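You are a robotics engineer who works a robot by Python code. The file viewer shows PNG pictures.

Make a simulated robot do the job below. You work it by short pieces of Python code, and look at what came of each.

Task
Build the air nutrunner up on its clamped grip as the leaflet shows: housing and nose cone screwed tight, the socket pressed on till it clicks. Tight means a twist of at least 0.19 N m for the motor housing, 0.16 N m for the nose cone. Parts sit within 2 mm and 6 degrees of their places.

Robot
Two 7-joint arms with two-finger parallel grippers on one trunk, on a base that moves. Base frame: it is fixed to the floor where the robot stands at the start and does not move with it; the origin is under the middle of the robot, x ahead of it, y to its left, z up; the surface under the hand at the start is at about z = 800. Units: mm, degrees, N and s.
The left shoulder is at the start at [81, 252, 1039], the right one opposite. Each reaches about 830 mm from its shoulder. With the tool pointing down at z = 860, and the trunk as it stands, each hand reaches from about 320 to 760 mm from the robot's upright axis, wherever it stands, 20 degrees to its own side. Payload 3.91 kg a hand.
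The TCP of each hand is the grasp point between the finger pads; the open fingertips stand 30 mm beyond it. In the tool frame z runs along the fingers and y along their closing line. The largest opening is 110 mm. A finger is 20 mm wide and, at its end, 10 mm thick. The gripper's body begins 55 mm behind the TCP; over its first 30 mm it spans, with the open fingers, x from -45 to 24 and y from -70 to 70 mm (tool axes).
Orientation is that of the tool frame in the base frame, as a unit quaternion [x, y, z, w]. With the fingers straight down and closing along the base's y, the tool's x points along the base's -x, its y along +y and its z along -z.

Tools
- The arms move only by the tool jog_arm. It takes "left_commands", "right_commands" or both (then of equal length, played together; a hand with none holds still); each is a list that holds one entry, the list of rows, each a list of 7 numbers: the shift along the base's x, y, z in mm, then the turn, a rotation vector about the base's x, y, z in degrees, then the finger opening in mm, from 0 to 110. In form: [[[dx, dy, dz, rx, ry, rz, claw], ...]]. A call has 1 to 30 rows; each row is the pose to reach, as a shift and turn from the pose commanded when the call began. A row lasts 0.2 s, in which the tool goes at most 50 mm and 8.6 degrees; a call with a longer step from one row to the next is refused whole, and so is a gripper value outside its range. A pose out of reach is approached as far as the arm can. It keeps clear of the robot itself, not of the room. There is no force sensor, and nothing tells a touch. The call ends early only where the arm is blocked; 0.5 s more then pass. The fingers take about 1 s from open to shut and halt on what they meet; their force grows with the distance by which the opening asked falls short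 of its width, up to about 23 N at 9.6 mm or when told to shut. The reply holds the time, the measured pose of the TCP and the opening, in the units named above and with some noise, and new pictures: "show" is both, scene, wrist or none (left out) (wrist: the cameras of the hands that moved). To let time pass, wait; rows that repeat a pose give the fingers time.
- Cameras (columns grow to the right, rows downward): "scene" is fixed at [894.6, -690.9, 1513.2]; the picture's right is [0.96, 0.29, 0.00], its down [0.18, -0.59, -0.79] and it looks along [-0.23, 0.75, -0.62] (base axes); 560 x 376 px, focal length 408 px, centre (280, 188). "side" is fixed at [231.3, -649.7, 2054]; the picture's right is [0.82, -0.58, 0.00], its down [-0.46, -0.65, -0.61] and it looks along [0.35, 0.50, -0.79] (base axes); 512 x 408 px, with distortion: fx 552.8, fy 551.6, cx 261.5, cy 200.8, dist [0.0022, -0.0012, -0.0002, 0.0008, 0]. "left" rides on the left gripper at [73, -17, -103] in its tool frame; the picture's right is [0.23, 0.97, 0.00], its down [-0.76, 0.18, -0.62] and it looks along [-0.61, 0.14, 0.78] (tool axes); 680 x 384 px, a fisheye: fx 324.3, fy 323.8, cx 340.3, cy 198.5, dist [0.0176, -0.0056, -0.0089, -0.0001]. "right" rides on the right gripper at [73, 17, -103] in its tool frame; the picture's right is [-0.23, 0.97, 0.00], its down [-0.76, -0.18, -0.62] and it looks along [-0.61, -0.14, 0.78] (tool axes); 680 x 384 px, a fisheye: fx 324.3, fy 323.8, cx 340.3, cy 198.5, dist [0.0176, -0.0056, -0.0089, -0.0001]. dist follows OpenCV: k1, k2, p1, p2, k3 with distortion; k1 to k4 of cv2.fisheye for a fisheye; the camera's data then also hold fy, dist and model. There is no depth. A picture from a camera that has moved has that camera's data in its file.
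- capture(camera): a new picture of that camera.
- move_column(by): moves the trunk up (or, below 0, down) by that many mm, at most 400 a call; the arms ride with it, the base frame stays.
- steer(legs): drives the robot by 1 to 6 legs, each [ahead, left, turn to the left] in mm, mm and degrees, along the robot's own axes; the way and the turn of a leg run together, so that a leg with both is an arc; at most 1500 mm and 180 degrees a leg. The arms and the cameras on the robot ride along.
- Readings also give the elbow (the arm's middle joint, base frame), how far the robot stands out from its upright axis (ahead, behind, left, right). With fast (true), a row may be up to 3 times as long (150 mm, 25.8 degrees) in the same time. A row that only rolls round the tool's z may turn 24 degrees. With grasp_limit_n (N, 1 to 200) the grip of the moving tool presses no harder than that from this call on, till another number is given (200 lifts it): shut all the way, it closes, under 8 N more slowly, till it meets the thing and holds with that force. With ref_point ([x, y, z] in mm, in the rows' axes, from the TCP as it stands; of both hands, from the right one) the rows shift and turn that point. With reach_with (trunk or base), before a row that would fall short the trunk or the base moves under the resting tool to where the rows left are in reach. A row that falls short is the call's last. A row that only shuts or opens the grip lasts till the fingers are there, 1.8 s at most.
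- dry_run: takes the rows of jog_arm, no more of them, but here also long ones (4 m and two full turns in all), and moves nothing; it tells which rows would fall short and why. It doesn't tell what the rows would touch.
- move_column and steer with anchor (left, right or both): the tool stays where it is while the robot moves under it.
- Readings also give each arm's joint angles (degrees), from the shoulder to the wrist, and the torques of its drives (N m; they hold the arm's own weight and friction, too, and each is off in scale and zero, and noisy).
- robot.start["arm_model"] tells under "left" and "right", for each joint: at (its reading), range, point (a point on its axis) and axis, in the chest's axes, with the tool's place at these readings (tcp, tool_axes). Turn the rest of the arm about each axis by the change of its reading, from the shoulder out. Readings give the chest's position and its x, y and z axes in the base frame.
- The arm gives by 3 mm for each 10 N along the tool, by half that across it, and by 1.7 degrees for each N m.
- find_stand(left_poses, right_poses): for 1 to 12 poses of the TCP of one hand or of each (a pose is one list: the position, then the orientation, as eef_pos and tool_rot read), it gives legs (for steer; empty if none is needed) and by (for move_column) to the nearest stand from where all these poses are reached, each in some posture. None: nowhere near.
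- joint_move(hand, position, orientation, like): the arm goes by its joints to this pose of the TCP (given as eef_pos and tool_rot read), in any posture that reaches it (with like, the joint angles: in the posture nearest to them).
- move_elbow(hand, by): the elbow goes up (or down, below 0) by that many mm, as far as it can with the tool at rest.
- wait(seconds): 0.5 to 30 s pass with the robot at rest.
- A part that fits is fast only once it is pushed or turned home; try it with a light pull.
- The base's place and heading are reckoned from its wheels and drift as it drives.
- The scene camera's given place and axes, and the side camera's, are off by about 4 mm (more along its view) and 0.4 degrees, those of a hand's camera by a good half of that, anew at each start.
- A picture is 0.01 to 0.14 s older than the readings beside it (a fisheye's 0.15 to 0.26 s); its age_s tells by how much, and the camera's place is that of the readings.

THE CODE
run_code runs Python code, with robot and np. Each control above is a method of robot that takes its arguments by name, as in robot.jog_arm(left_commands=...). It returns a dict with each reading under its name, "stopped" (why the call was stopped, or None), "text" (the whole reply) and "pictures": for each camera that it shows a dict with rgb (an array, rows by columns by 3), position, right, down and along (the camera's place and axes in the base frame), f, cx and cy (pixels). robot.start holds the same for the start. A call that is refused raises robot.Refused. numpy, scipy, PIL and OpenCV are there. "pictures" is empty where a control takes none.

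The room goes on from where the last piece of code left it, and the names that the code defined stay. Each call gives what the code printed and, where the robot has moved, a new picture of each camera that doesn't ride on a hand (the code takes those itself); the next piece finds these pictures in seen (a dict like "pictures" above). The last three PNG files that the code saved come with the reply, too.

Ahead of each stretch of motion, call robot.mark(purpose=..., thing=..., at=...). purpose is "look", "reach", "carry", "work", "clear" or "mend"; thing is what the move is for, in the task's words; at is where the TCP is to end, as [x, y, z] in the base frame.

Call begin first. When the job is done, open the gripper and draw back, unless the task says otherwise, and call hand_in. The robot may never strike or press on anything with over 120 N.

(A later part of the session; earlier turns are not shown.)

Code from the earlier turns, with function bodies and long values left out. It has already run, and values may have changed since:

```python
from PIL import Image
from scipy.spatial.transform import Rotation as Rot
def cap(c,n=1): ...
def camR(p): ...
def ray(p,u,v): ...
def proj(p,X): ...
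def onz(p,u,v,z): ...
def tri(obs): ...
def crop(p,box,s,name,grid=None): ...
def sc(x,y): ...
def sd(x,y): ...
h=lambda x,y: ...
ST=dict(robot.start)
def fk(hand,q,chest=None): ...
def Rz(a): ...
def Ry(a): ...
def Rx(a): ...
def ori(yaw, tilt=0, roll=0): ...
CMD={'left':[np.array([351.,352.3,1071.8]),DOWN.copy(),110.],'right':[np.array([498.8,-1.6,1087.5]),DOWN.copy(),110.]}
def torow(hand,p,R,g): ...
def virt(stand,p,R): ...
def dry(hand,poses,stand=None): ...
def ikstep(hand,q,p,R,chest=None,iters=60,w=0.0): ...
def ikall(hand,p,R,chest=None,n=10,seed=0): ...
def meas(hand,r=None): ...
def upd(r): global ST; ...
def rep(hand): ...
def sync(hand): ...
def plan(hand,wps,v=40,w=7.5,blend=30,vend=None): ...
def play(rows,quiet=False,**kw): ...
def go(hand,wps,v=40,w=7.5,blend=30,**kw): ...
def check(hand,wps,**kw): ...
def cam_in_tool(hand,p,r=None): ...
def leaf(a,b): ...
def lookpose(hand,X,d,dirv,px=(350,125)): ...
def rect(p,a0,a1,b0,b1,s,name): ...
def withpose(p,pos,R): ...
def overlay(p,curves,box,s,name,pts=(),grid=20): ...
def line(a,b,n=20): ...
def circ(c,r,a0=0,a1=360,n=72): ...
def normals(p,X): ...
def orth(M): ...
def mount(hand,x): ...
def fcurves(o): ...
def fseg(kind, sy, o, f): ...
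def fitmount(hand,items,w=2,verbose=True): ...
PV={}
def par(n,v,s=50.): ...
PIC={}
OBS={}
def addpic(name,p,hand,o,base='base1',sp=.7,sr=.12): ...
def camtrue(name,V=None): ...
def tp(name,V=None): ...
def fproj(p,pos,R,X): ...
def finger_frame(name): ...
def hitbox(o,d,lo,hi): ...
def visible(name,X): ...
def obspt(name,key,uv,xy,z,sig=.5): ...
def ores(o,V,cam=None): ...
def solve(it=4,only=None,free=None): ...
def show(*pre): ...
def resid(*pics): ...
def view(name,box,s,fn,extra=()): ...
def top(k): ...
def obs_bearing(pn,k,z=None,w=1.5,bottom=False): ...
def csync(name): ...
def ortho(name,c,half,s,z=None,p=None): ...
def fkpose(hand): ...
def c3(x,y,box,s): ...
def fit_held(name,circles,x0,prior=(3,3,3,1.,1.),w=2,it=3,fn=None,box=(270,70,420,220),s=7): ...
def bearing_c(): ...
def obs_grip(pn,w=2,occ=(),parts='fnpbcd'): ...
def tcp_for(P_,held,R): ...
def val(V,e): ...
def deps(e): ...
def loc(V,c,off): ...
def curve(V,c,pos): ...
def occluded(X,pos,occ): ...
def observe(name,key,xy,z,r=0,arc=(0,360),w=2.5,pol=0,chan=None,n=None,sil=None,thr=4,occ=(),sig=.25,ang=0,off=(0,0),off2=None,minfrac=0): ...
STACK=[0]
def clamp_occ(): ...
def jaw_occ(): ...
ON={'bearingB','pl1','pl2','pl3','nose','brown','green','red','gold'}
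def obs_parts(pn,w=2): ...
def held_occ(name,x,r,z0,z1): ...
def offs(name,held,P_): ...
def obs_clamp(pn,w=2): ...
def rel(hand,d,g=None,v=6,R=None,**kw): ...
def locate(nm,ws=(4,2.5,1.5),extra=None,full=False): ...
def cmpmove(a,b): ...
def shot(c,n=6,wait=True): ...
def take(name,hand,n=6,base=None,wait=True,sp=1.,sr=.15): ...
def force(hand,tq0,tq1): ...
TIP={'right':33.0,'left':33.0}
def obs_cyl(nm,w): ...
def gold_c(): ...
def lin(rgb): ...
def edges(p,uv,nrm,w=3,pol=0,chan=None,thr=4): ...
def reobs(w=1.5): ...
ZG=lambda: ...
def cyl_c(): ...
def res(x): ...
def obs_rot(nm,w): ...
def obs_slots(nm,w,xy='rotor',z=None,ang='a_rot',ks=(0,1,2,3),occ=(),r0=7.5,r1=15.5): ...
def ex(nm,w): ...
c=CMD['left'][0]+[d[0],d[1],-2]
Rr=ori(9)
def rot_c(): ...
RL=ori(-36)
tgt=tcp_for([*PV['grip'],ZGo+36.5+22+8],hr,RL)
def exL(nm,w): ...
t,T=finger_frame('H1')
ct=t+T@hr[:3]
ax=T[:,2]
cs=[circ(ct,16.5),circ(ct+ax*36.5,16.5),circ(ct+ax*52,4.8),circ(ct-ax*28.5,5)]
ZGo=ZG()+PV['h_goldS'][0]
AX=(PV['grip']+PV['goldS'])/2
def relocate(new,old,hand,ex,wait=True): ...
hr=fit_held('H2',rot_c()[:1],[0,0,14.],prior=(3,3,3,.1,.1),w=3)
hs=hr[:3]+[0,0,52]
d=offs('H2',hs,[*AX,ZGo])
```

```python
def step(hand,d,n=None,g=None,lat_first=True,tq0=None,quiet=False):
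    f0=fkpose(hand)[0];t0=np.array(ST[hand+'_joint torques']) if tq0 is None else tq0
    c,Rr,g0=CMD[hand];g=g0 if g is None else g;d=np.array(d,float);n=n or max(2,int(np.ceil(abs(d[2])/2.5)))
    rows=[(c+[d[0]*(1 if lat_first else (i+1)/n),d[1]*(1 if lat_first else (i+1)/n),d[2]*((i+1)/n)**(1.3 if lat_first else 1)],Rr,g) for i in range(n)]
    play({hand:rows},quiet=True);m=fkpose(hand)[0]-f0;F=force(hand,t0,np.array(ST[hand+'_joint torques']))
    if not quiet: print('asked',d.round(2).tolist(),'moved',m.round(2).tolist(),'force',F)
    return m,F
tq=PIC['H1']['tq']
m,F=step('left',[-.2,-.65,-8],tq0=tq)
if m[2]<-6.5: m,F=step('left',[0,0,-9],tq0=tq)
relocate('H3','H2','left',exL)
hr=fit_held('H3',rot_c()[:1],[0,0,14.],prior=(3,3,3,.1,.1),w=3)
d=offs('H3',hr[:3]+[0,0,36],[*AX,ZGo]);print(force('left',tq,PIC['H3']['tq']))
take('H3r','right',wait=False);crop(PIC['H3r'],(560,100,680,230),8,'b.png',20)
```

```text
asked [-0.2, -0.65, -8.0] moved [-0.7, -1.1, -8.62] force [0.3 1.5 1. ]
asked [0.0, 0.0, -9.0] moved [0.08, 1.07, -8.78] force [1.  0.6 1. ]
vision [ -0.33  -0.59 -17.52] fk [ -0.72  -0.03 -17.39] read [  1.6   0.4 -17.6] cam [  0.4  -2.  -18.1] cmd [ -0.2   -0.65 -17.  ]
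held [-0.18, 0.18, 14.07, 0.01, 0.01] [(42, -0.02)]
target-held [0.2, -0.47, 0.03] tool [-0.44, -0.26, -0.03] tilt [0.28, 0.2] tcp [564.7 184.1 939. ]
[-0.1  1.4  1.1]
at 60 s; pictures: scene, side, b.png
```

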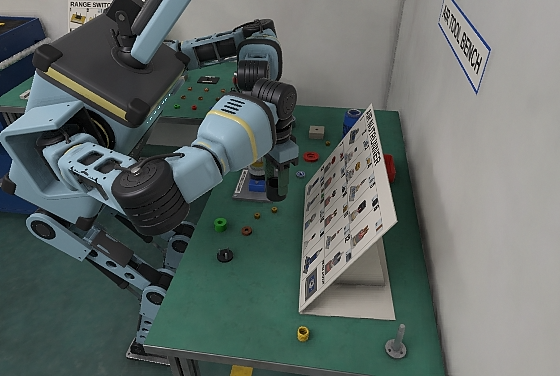

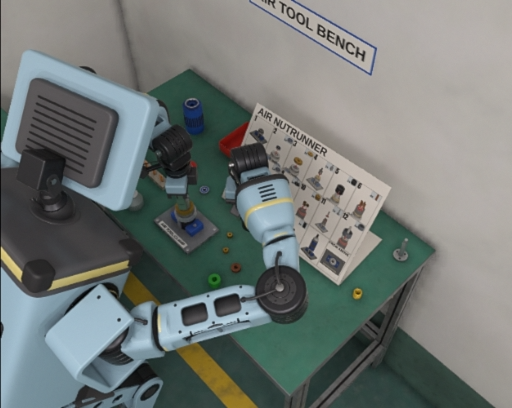

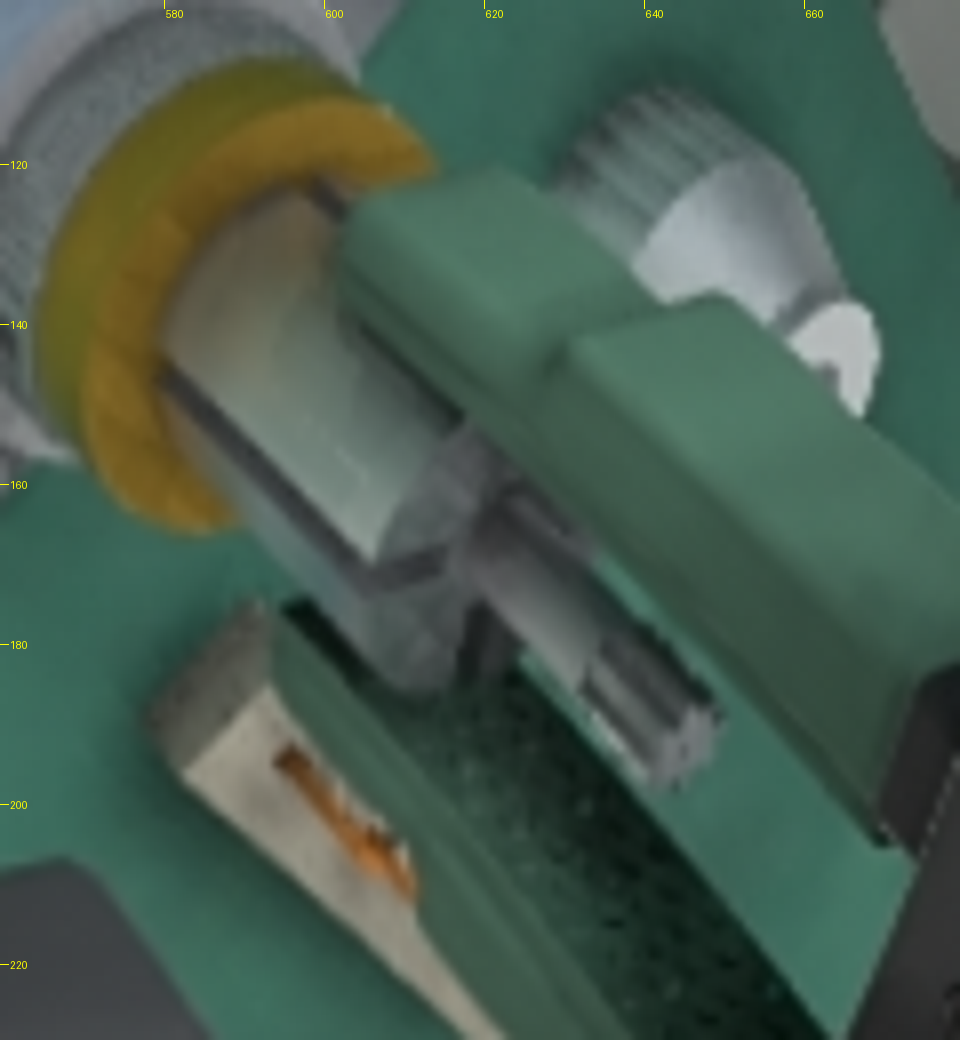

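```python
ims=[crop(PIC['L0'],(280,175,400,235),8,'a.png',20),crop(PIC['R0'],(550,35,670,95),8,'a.png',20),crop(PIC['L1'],(155,95,275,155),8,'a.png',20)]
Image.fromarray(np.vstack([np.array(i) for i in ims])).save('a.png')
PV['d_H3r'][:]=PV['d_H1r'];PIC['H3r']['occ']=[(AX,30,895,990)];locate('H3r',extra=exL)
t,T=finger_frame('H3');o=32.7/2
cs=[t+line(a,b)@T.T for a,b in [((-10,-o,30),(-10,-o-10,30)),((-10,-o,30),(-10,-o,-10)),((10,-o-10,30),(-10,-o-10,30)),((-10,-o,33),(-10,-o-10,33))]]
overlay(tp('H3r'),cs,(570,100,650,180),12,'b.png')
```

```text
at 60 s; pictures: a.png, b.png
```

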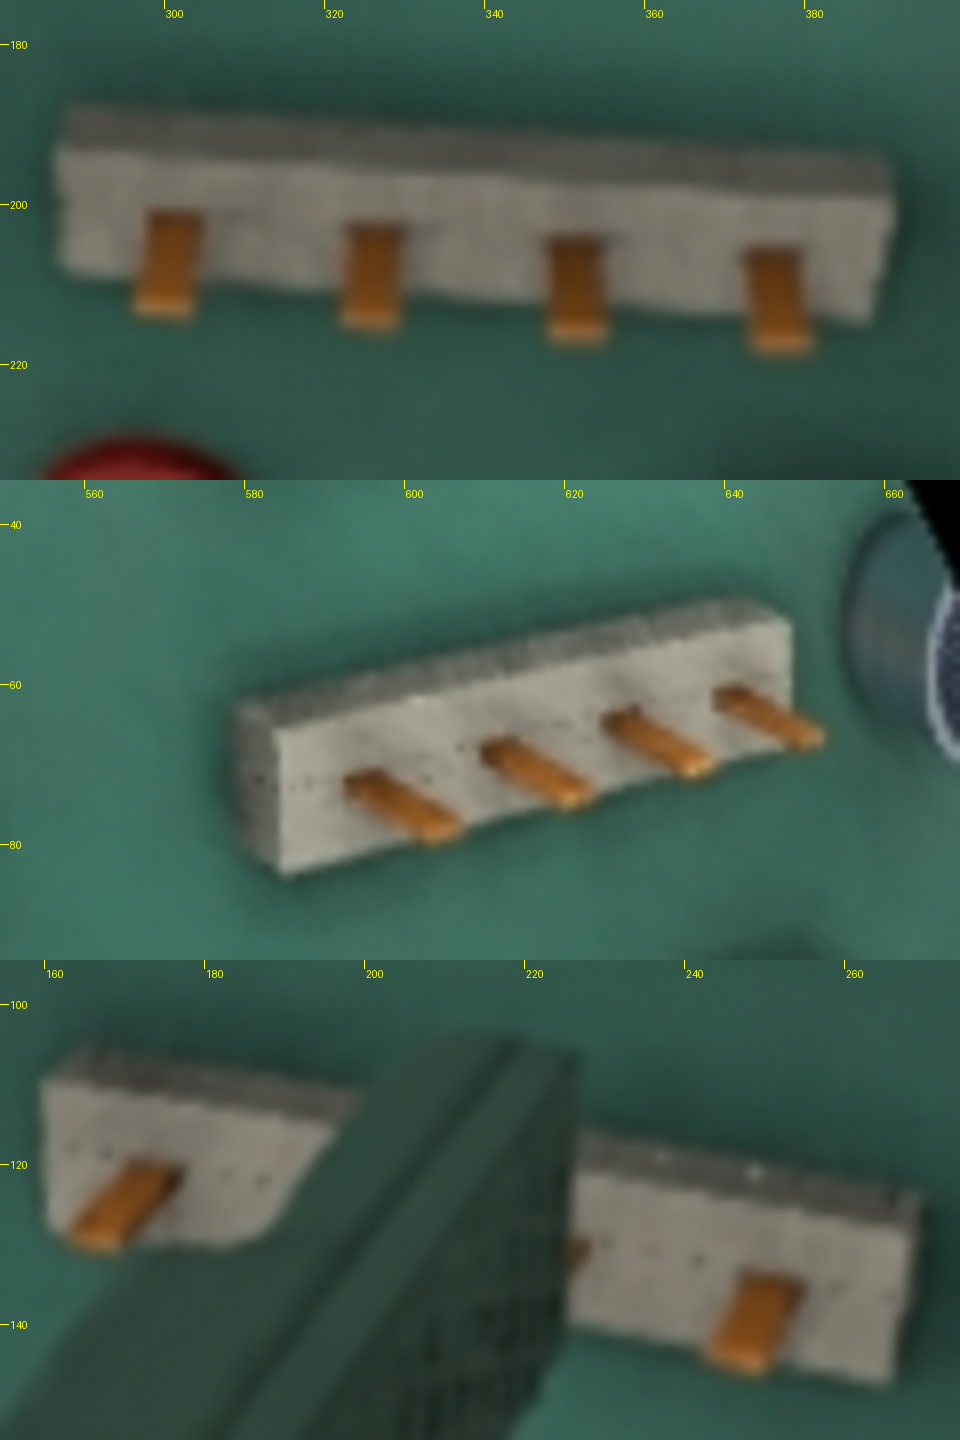

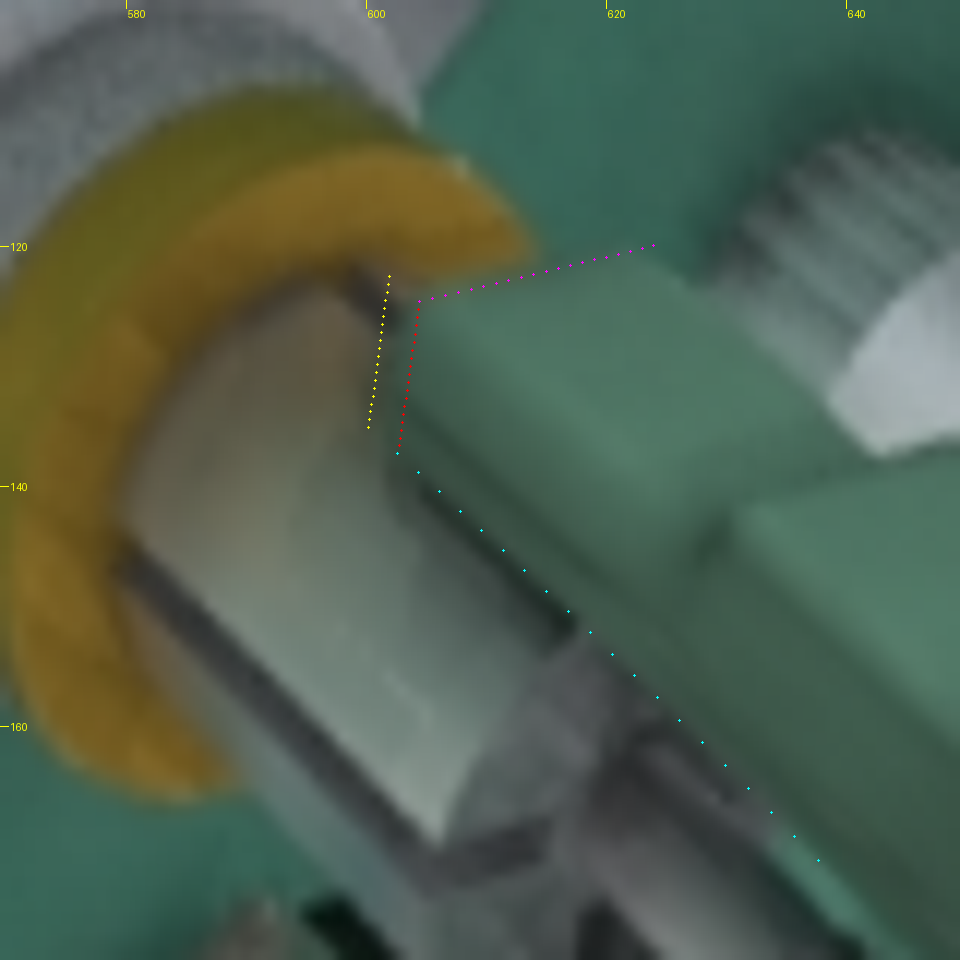

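```python
TIP['left']=31.6
par('h_vane',40,10)
for i,(a,b,c) in enumerate([((163,312),(441,350),(97,281)),((370,322),(573,317),None),((578,335),(697,287),None),((781,343),(805,258),(738,402))]):
    par(f'v{i}',[575,340+34*i],30)
    obspt('L0',f'ptv{i}',c3(*a,(280,175),8),f'v{i}',top('vane'),.4);obspt('R0',f'ptv{i}',c3(*b,(550,35),8),f'v{i}',top('vane'),.4)
    if c: obspt('L1',f'ptv{i}',c3(*c,(155,95),8),f'v{i}',top('vane'),.4)
solve(4);show('v0','v1','v2','v3','h_vane','zt')
print(tri([(tp('L0'),*c3(175,212,(280,175),8)),(tp('R0'),*c3(365,302,(550,35),8)),(tp('L1'),*c3(152,205,(155,95),8))]))
for yaw in (-36,54,99,144,189,234):
    for p_ in ([565,184,985],[*PV['v0'],865],[*PV['v3'],865]):
        q,e,m,_=ikstep('left',np.array([138,14,-88,101,-76,92,-137+yaw+36]),np.array(p_,float),ori(yaw),w=.05);print(yaw,np.round(p_),q.round(),round(e,1),round(m))
```

```text
zt [798.98] +- [2.0]
h_vane [39.58] +- [0.55]
v0 [579.17, 354.87] +- [0.98, 0.93]
v1 [573.51, 390.17] +- [1.05, 1.04]
v2 [567.85, 426.2] +- [1.07, 1.09]
v3 [561.88, 461.46] +- [1.05, 1.01]
(array([577.3, 354.2, 815.6]), [array([-0.1,  0.5]), array([-0.3, -0.7]), array([0.1, 0.3])])
-36 [565 184 985] [ 144.   13.  -90.   99.  -70.   91. -140.] 0.0 24
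-36 [579. 355. 865.] [ 131.   39.  -97.  111.  -85.   86. -155.] 0.0 17
-36 [562. 461. 865.] [ 129.   56.  -95.  113.  -87.   89. -169.] 0.0 3
54 [565 184 985] [145.  13. -91.  99. -69.  91. -50.] 0.0 24
54 [579. 355. 865.] [ 134.   39. -100.  111.  -84.   84.  -65.] 0.0 31
54 [562. 461. 865.] [133.  55. -99. 113. -86.  86. -79.] 0.0 29
99 [565 184 985] [145.  13. -91.  99. -69.  91.  -5.] 0.0 24
99 [579. 355. 865.] [ 134.   39. -100.  111.  -84.   84.  -20.] 0.0 31
99 [562. 461. 865.] [133.  55. -99. 113. -86.  86. -34.] 0.0 29
144 [565 184 985] [145.  13. -91.  99. -69.  91.  40.] 0.0 24
144 [579. 355. 865.] [ 134.   39. -100.  111.  -84.   84.   25.] 0.0 31
144 [562. 461. 865.] [133.  55. -99. 113. -86.  86.  11.] 0.0 29
189 [565 184 985] [145.  13. -91.  99. -69.  91.  85.] 0.0 24
189 [579. 355. 865.] [ 134.   39. -100.  111.  -84.   84.   70.] 0.0 31
189 [562. 461. 865.] [133.  55. -99. 113. -86.  86.  56.] 0.0 29
234 [565 184 985] [145.  13. -91.  99. -69.  90. 130.] 0.0 25
234 [579. 355. 865.] [ 134.   39. -100.  111.  -84.   84.  115.] 0.0 31
234 [562. 461. 865.] [133.  55. -99. 113. -86.  86. 101.] 0.0 29
at 60 s; pictures: none, as the robot has not moved
```

```python
csync('H3');c=CMD['left'][0].copy();Rr=CMD['left'][1]
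robot.mark(purpose='clear',thing='rotor',at=(c+[0,0,62]).tolist())
r=play({'left':[(c,Rr,34),(c,Rr,42),(c+[0,0,6],Rr,48),(c+[0,0,22],Rr,48),(c+[0,0,44],Rr,48),(c+[0,6,62],Rr,46)]},quiet=True)
RV=ori(99);ZV=val(PV,top('vane'));HV=np.array([6.7,0,TIP['left']-10])
tgt=tcp_for([*PV['v0'],ZV],HV,RV)
robot.mark(purpose='reach',thing='vane 1',at=tgt.tolist())
wp=[([572,260,995],ori(35),30,40),(tgt+[0,0,45],RV,18,40),(tgt+[0,0,3],None,16,15)]
check('left',wp)
r=go('left',wp,w=8.3,blend=25)
take('I1','left')
crop(PIC['I1'],(0,0,680,300),2,'a.png',40);crop(PIC['I1'],(280,40,410,200),7,'b.png',20)
```

```text
21 rows; every row is in reach
left t 66.7 pos [578.8 360.6 859.3] meas-cmd [0.68, -0.89, -3.86] drot [-0.17, 0.15, 0.41] open 16.9 q [141.0, 39.0, -109.0, 111.0, -80.0, 78.0, -22.0]
at 67 s; pictures: scene, side, a.png, b.png
```

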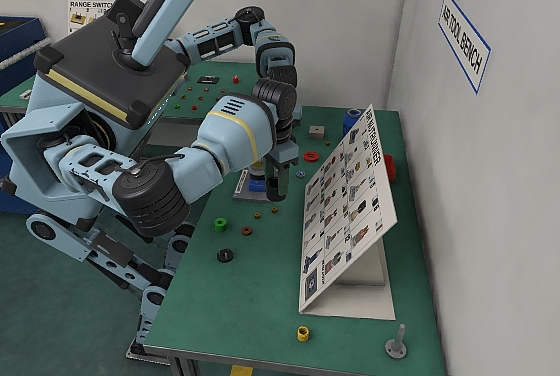

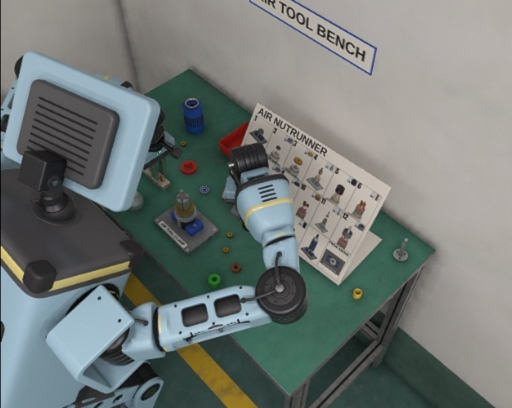

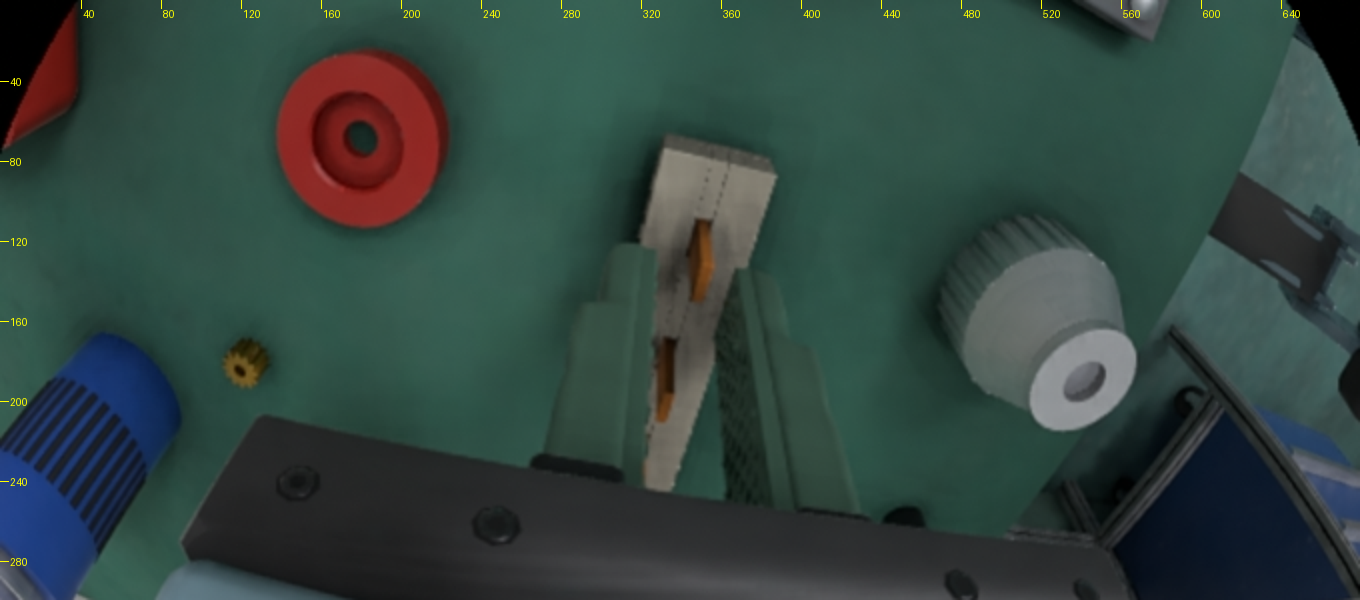

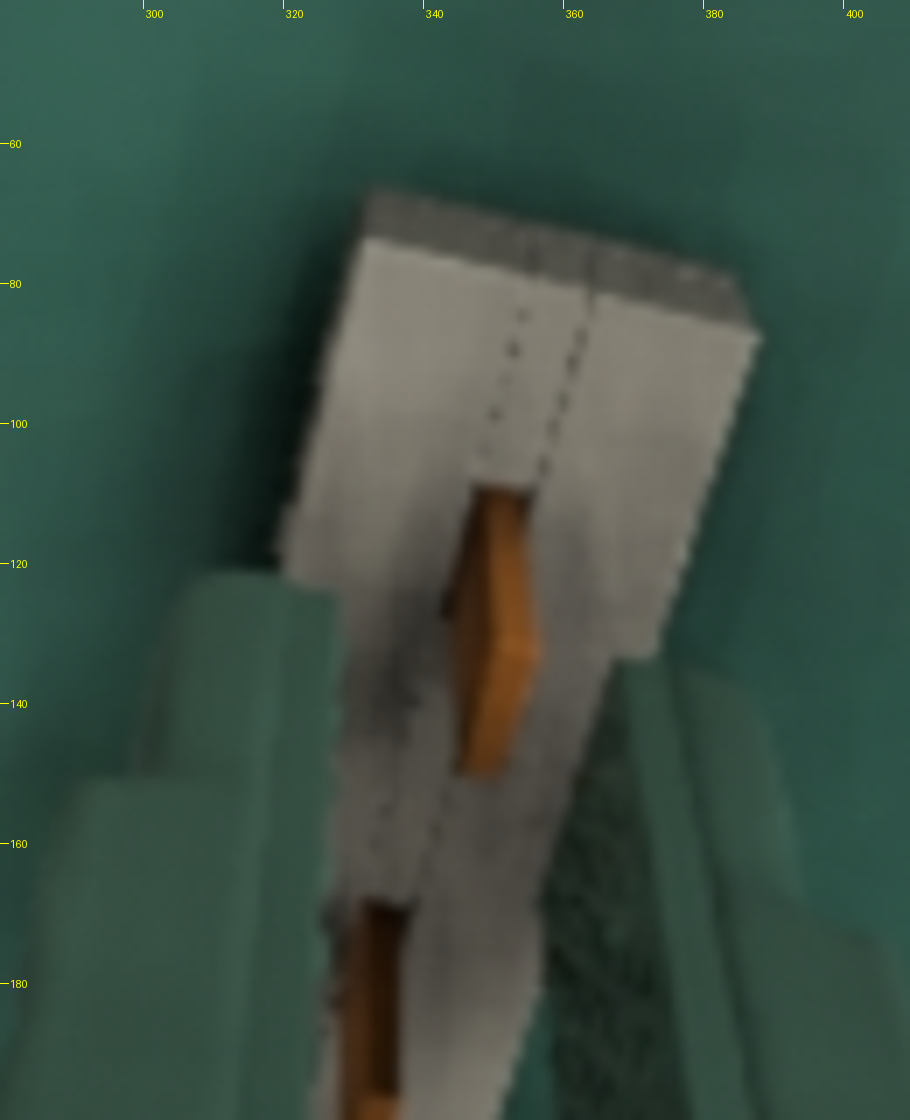

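```python
take('J0','right',wait=False);PV['d_J0'][:]=PV['d_H1r'];PIC['J0']['occ']=[(AX,18,890,926),(AX,6,926,955)]
par('rotS',AX,1.5);par('h_rotS',45.5,1.5);par('h_tipS',74,2);par('a_rotS',-36,5)
def obs_stack1(nm,w):
    obs_grip(nm,min(w,2),parts='bcd');observe(nm,'gS','goldS',top('grip')+('h_goldS',),'r_gold',w=w,chan=(-1,0,1))
locate('J0',extra=obs_stack1)
PIC['J0']['occ']=[(AX,6,926,955)]
for w in (2.5,1.5):
    observe('J0','rS','rotS',top('grip')+('h_rotS',),'r_rotor',w=w,arc=(-180,180));obs_slots('J0',w,'rotS',top('grip')+('h_rotS',),'a_rotS');solve(2)
show('rotS','h_rotS','a_rotS','goldS','grip');view('J0',(560,100,680,230),8,'b.png')
def cyl_c(): return [(val(PV,'r_cyl'),0,(110,250),dict()),(val(PV,'r_cyl'),36.5,(-50,50),dict(pol=1)),(17.9,0,(-90,90),dict(pol=1))]
hc=fit_held('J0',cyl_c(),[0,0,17.5],prior=(3,3,3,1,1),w=3,fn='a.png')
csync('J0');RG2=ori(75)
tgt=tcp_for([*AX,ZGo+36+36+3],hc,RG2);print(tgt)
wp=[([640,70,1010],ori(62),None,30),(tgt+[0,0,35],RG2,None,35),(tgt,None,None,12)]
check('right',wp+[(tgt-[0,0,39],None,None)])
```

```text
grip [565.46, 183.96] +- [0.67, 0.69]
goldS [565.15, 183.78] +- [0.67, 0.69]
rotS [564.81, 184.13] +- [0.69, 1.04]
h_rotS [45.55] +- [0.68]
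a_rotS [-35.78] +- [0.28]
held [0.78, 0.31, 16.61, 0.15, -0.9] [(49, -0.01), (37, 0.02), (26, -0.14)]
[565.9 184.5 980.6]
11 rows; every row is in reach
at 67 s; pictures: scene, side, b.png, a.png
```

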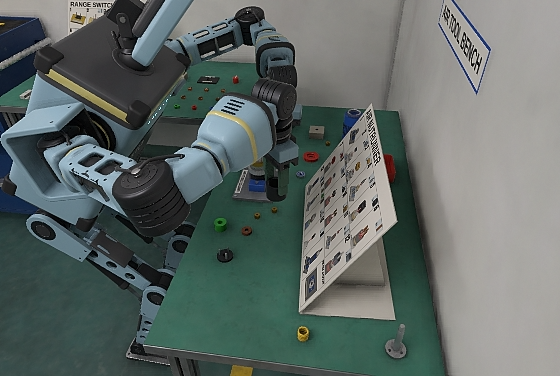

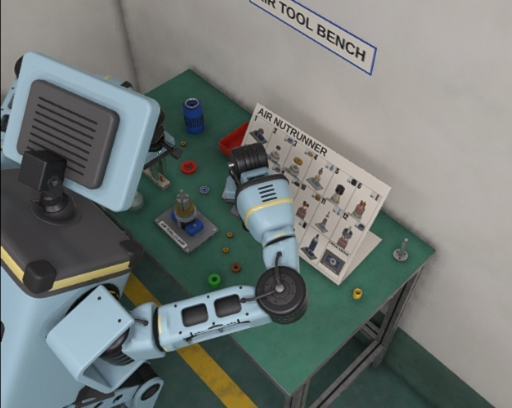

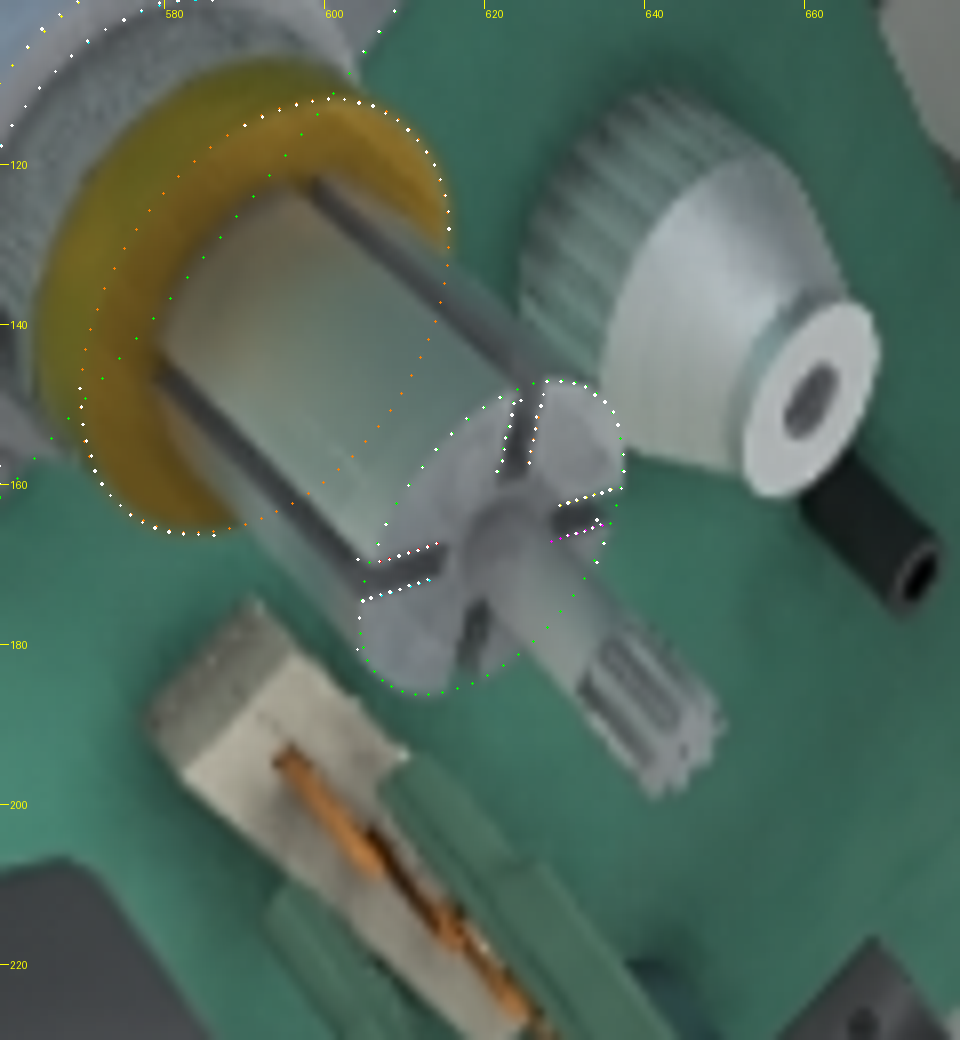

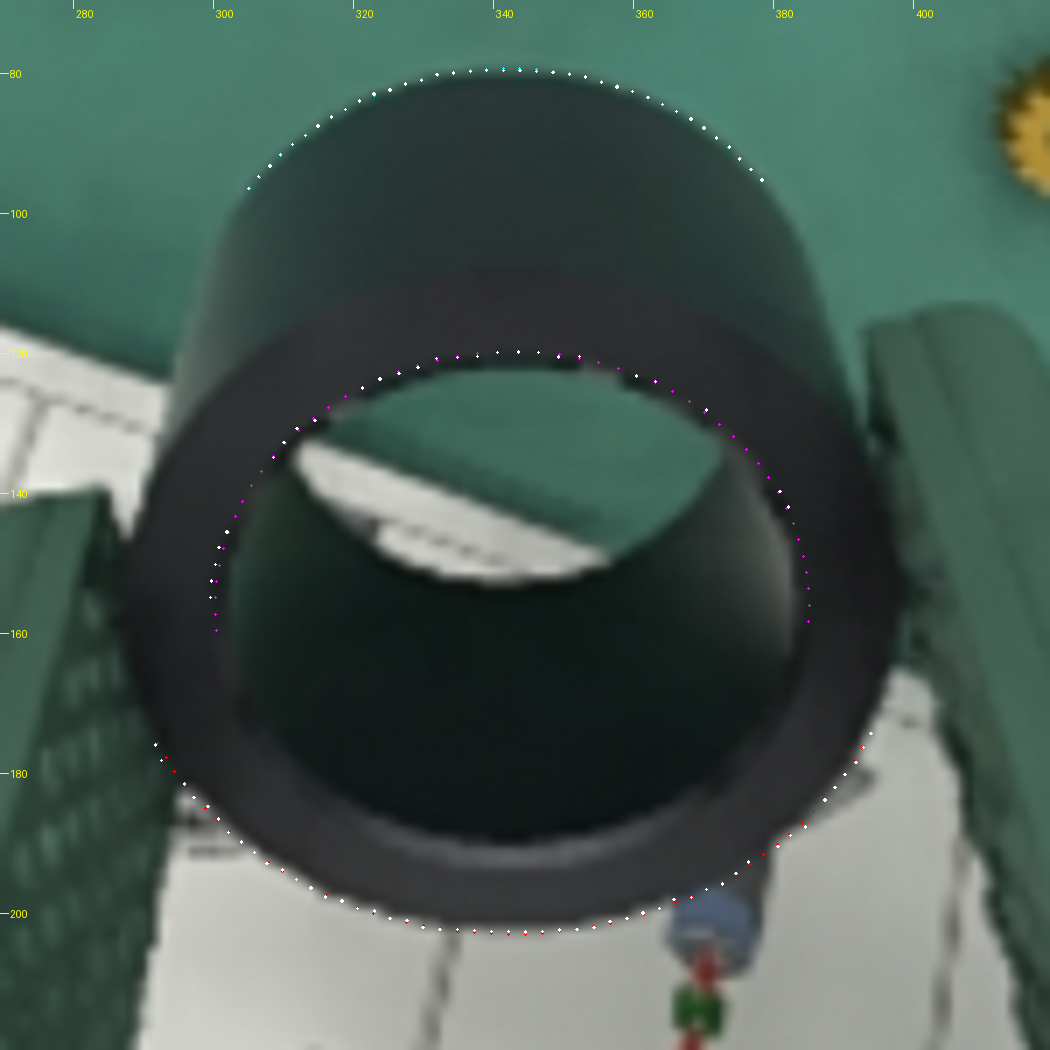

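```python
robot.mark(purpose='carry',thing='cylinder',at=(tgt-[0,0,39]).tolist())
wp=[([640,70,1012],ori(62),None,30),(tgt+[0,0,38],RG2,None,35),(tgt,None,None,12)]
r=go('right',wp,blend=14)
take('J1','right');held_occ('J1',hc,24,16.6,53)
STACK[0]=45
def ex(nm,w):
    obs_grip(nm,min(w,2),parts='bcd');observe(nm,'gS','goldS',top('grip')+('h_goldS',),'r_gold',w=w,chan=(-1,0,1),occ=[(AX,18,890,926)])
locate('J1',ws=(6,4,2.5,1.5),extra=ex,full=True);resid('J1')
hc=fit_held('J1',cyl_c(),hc,prior=(1,1,1,1,1),w=2)
def along_axis(x,dz): return x[:3]+Rot.from_rotvec(np.radians([x[3],x[4],0])).apply([0,0,dz])
d=offs('J1',along_axis(hc,36.3),[*PV['rotS'],ZG()+PV['h_rotS'][0]])
view('J1',(200,0,500,240),4,'a.png')
```

```text
right t 69.5 pos [565.9 185.3 979.6] meas-cmd [-0.01, 0.76, -0.97] drot [-0.27, -0.21, 0.21] open 47.8 q [138.0, 14.0, -83.0, 100.0, -75.0, 98.0, -157.0]
('J1', 'lab1') 23 0.04 0.08; ('J1', 'lab2') 6 -0.02 0.04; ('J1', 'lab3') 21 0.03 0.09; ('J1', 'plate0') 11 -0.15 0.21; ('J1', 'plate1') 15 0.11 0.15; ('J1', 'plate2') 8 0.07 0.13; ('J1', 'bolt1') 13 -0.07 0.33; ('J1', 'bolt3') 12 0.04 0.23; ('J1', 'hex1') 21 -0.01 0.23; ('J1', 'gb') 28 -0.12 0.21; ('J1', 'gc2') 42 0.2 0.56; ('J1', 'gc1') 29 -0.03 0.4; ('J1', 'gS') 27 -0.15 0.83; 
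held [0.46, 0.07, 16.88, -0.3, -0.44] [(51, -0.0), (37, 0.03), (37, -0.04)]
target-held [-0.85, -0.93, -3.04] tool [1.11, 0.58, 3.04] tilt [-0.0, 0.06] tcp [566.1 185.1 981.6]
at 70 s; pictures: scene, side, a.png
```

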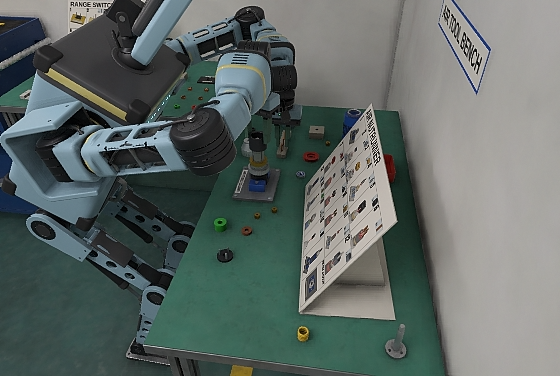

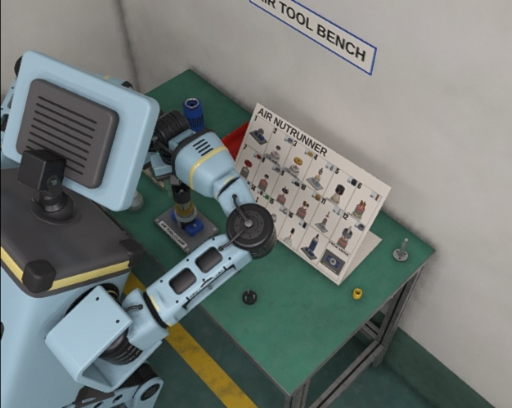

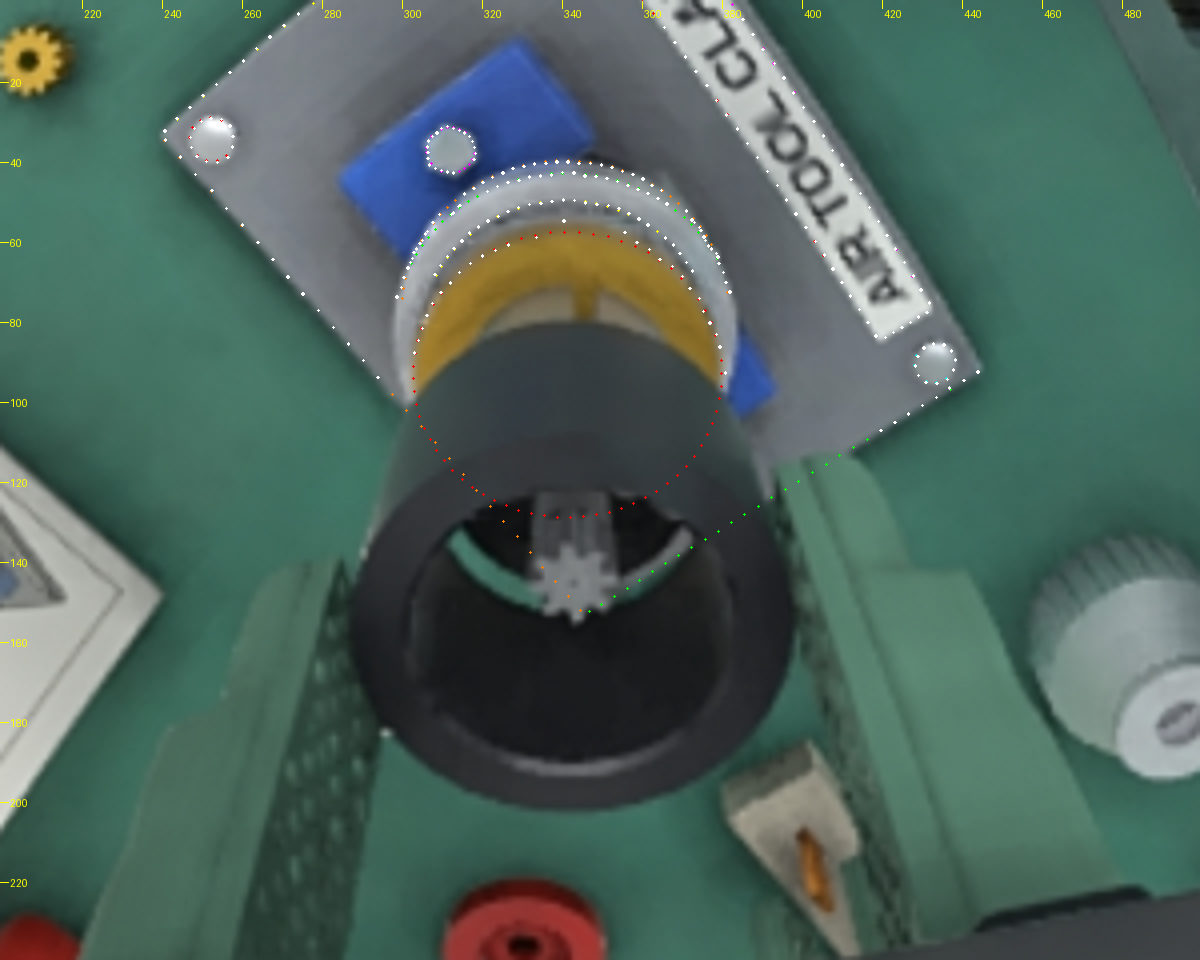

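```python
tq=PIC['J1']['tq'];f0=PIC['J1']['fk'][0]
m,F=step('right',[.8*d[0],.8*d[1],-2.2],tq0=tq)
e=d-(fkpose('right')[0]-f0);print('left to go',e.round(2))
m,F=step('right',[.6*e[0],.6*e[1],-5],tq0=tq)
if m[2]<-4:
    e=d-(fkpose('right')[0]-f0)
    m,F=step('right',[0,0,e[2]-36.2],n=7,tq0=tq)
relocate('J2','J1','right',ex)
hc=fit_held('J2',cyl_c(),hc,prior=(1,1,1,1,1),w=2)
d=offs('J2',along_axis(hc,36.3),[*AX,ZGo]);print(force('right',tq,PIC['J2']['tq']))
view('J2',(250,20,450,240),5,'a.png')
```

```text
asked [-0.68, -0.74, -2.2] moved [-0.1, -1.24, -1.38] force [-0.5  1.2  1.3]
left to go [-0.8  0.3 -1.7]
asked [-0.45, 0.19, -5.0] moved [0.27, -0.59, -5.26] force [-1.1  0.2  1.1]
asked [0.0, 0.0, -32.6] moved [-1.28, 0.56, -31.37] force [0.5 0.2 3.9]
vision [ -2.11  -0.65 -37.62] fk [ -1.44  -1.31 -38.12] read [ -1.9  -2.  -37.1] cam [ -2.6   0.4 -38.3] cmd [ -1.13  -0.56 -39.8 ]
held [0.43, -0.03, 16.71, -0.28, -0.34] [(47, 0.06), (37, 0.05), (37, -0.02)]
target-held [1.3, -0.42, -2.02] tool [0.08, -1.36, 2.03] tilt [0.3, -0.02] tcp [564.  184.5 944. ]
[0.9 1.1 4. ]
at 74 s; pictures: scene, side, a.png
```

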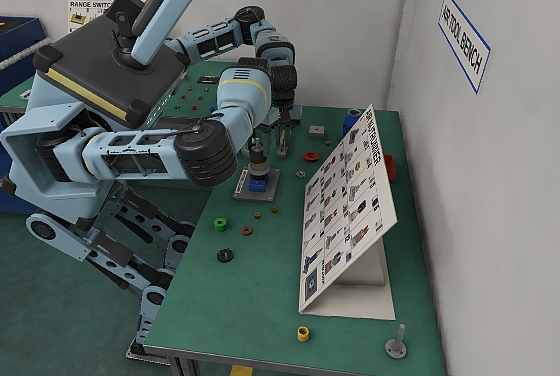

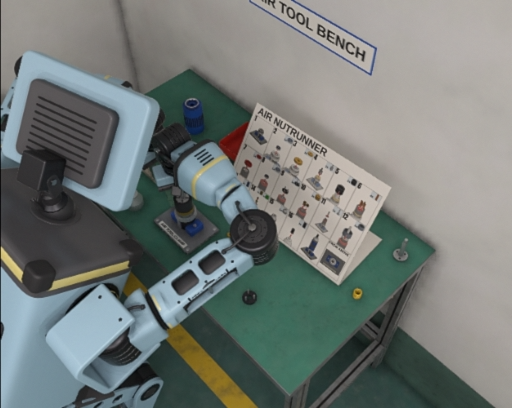

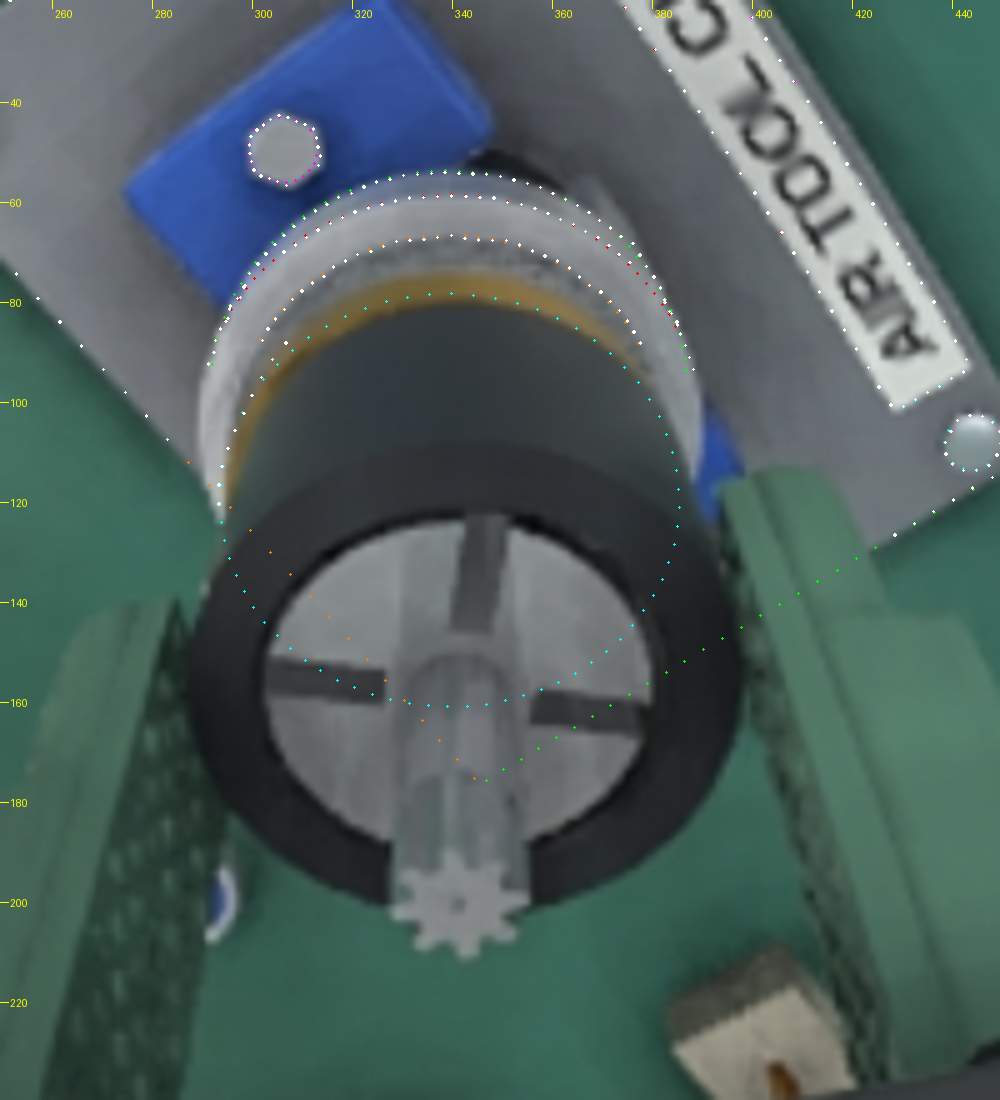

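```python
f0=fkpose('right')[0]
m,F=step('right',[1.0,-.3,.9],n=2,tq0=tq)
print((fkpose('right')[0]-f0).round(2))
relocate('J3','J2','right',ex)
PV['r_cyl'][:]=23.95
def cyl_c(): return [(23.95,0,(110,250),dict()),(23.95,37,(-50,50),dict(pol=1)),(18.05,0,(-90,90),dict(pol=1))]
hc=fit_held('J3',cyl_c(),[0,0,17.8,0,0],prior=(1,1,1,1,1),w=2)
d=offs('J3',along_axis(hc,18),[*PV['grip'],ZGo+19])
```

```text
asked [1.0, -0.3, 0.9] moved [1.29, -0.59, 0.18] force [1.  0.7 2.3]
[ 1.3 -0.6  0.2]
vision [ 2.38 -0.87 -0.01] fk [ 1.39 -0.7   0.15] read [ 1.2 -1.2  0.4] cam [ 0.6 -1.9  0.6] cmd [ 1.  -0.3  0.9]
held [-0.07, -0.02, 17.7, -0.37, -0.69] [(46, 0.02), (37, 0.05), (50, -0.21)]
target-held [-0.55, 0.05, -0.33] tool [0.09, 0.54, 0.33] tilt [-0.28, 0.01] tcp [566.4 183.6 944. ]
at 75 s; pictures: scene, side
```

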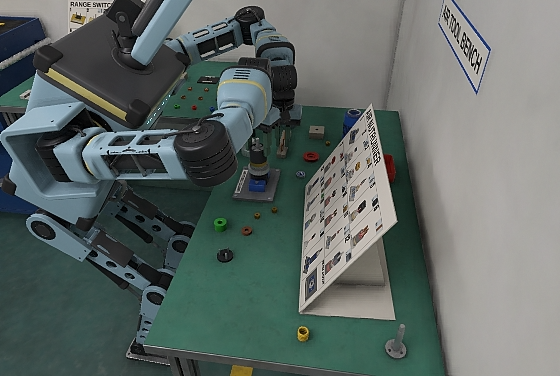

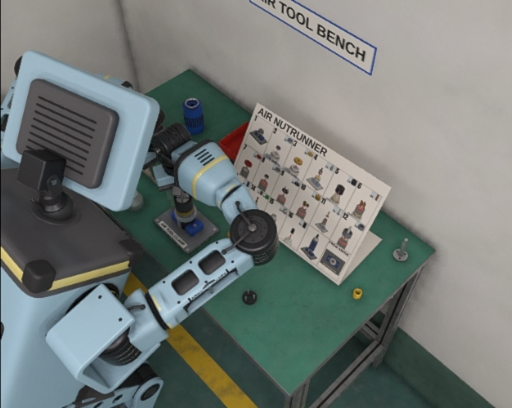

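```python
c=CMD['right'][0].copy();Rr=CMD['right'][1]
robot.mark(purpose='clear',thing='cylinder',at=(c+[0,0,48]).tolist())
r=play({'right':[(c,Rr,48),(c,Rr,55),(c+[0,0,5],Rr,60),(c+[0,0,20],Rr,60),(c+[0,0,38],Rr,58),(c+[0,0,48],Rr,56)]},quiet=True)
STACK[0]=47
relocate('J4','J3','right',None);PIC['J4']['occ']=[]
par('cylS',AX,1.5);par('h_cylS',46.3,1.5);par('tipS',AX,1.5)
def obs_top(nm,w,ks=(0,1,2,3),occ=()):
    zr=top('grip')+('h_rotS',);oc=[(PV['rotS'],6,val(PV,zr),val(PV,zr)+29)]+list(occ)
    observe(nm,'cS','cylS',top('grip')+('h_cylS',),'r_cyl',arc=(100,260),w=w,pol=1,occ=oc)
    observe(nm,'rS','rotS',zr,'r_rotor',w=w,arc=(70,290),pol=-1,occ=oc)
    obs_slots(nm,w,'rotS',zr,'a_rotS',ks=ks,occ=oc,r0=7.5,r1=14.5)
locate('J4',extra=lambda nm,w:obs_grip(nm,min(w,2),parts='bcd'))
for k in list(OBS):
    if k[0]=='J0' and (k[1][:2] in('sl','rS')): OBS.pop(k)
im,X,uv=ortho('J4',AX,28,14,z=ZG()+45.5);Image.fromarray(im).save('a.png')
view('J4',(250,10,450,200),5,'b.png')
```

```text
vision [ 0.37 -0.9  48.44] fk [ 0.37 -0.9  48.44] read [-0.7  0.4 46.4] cam [ 1.2 -1.5 48.8] cmd [ 0.  0. 48.]
at 77 s; pictures: scene, side, a.png, b.png
```

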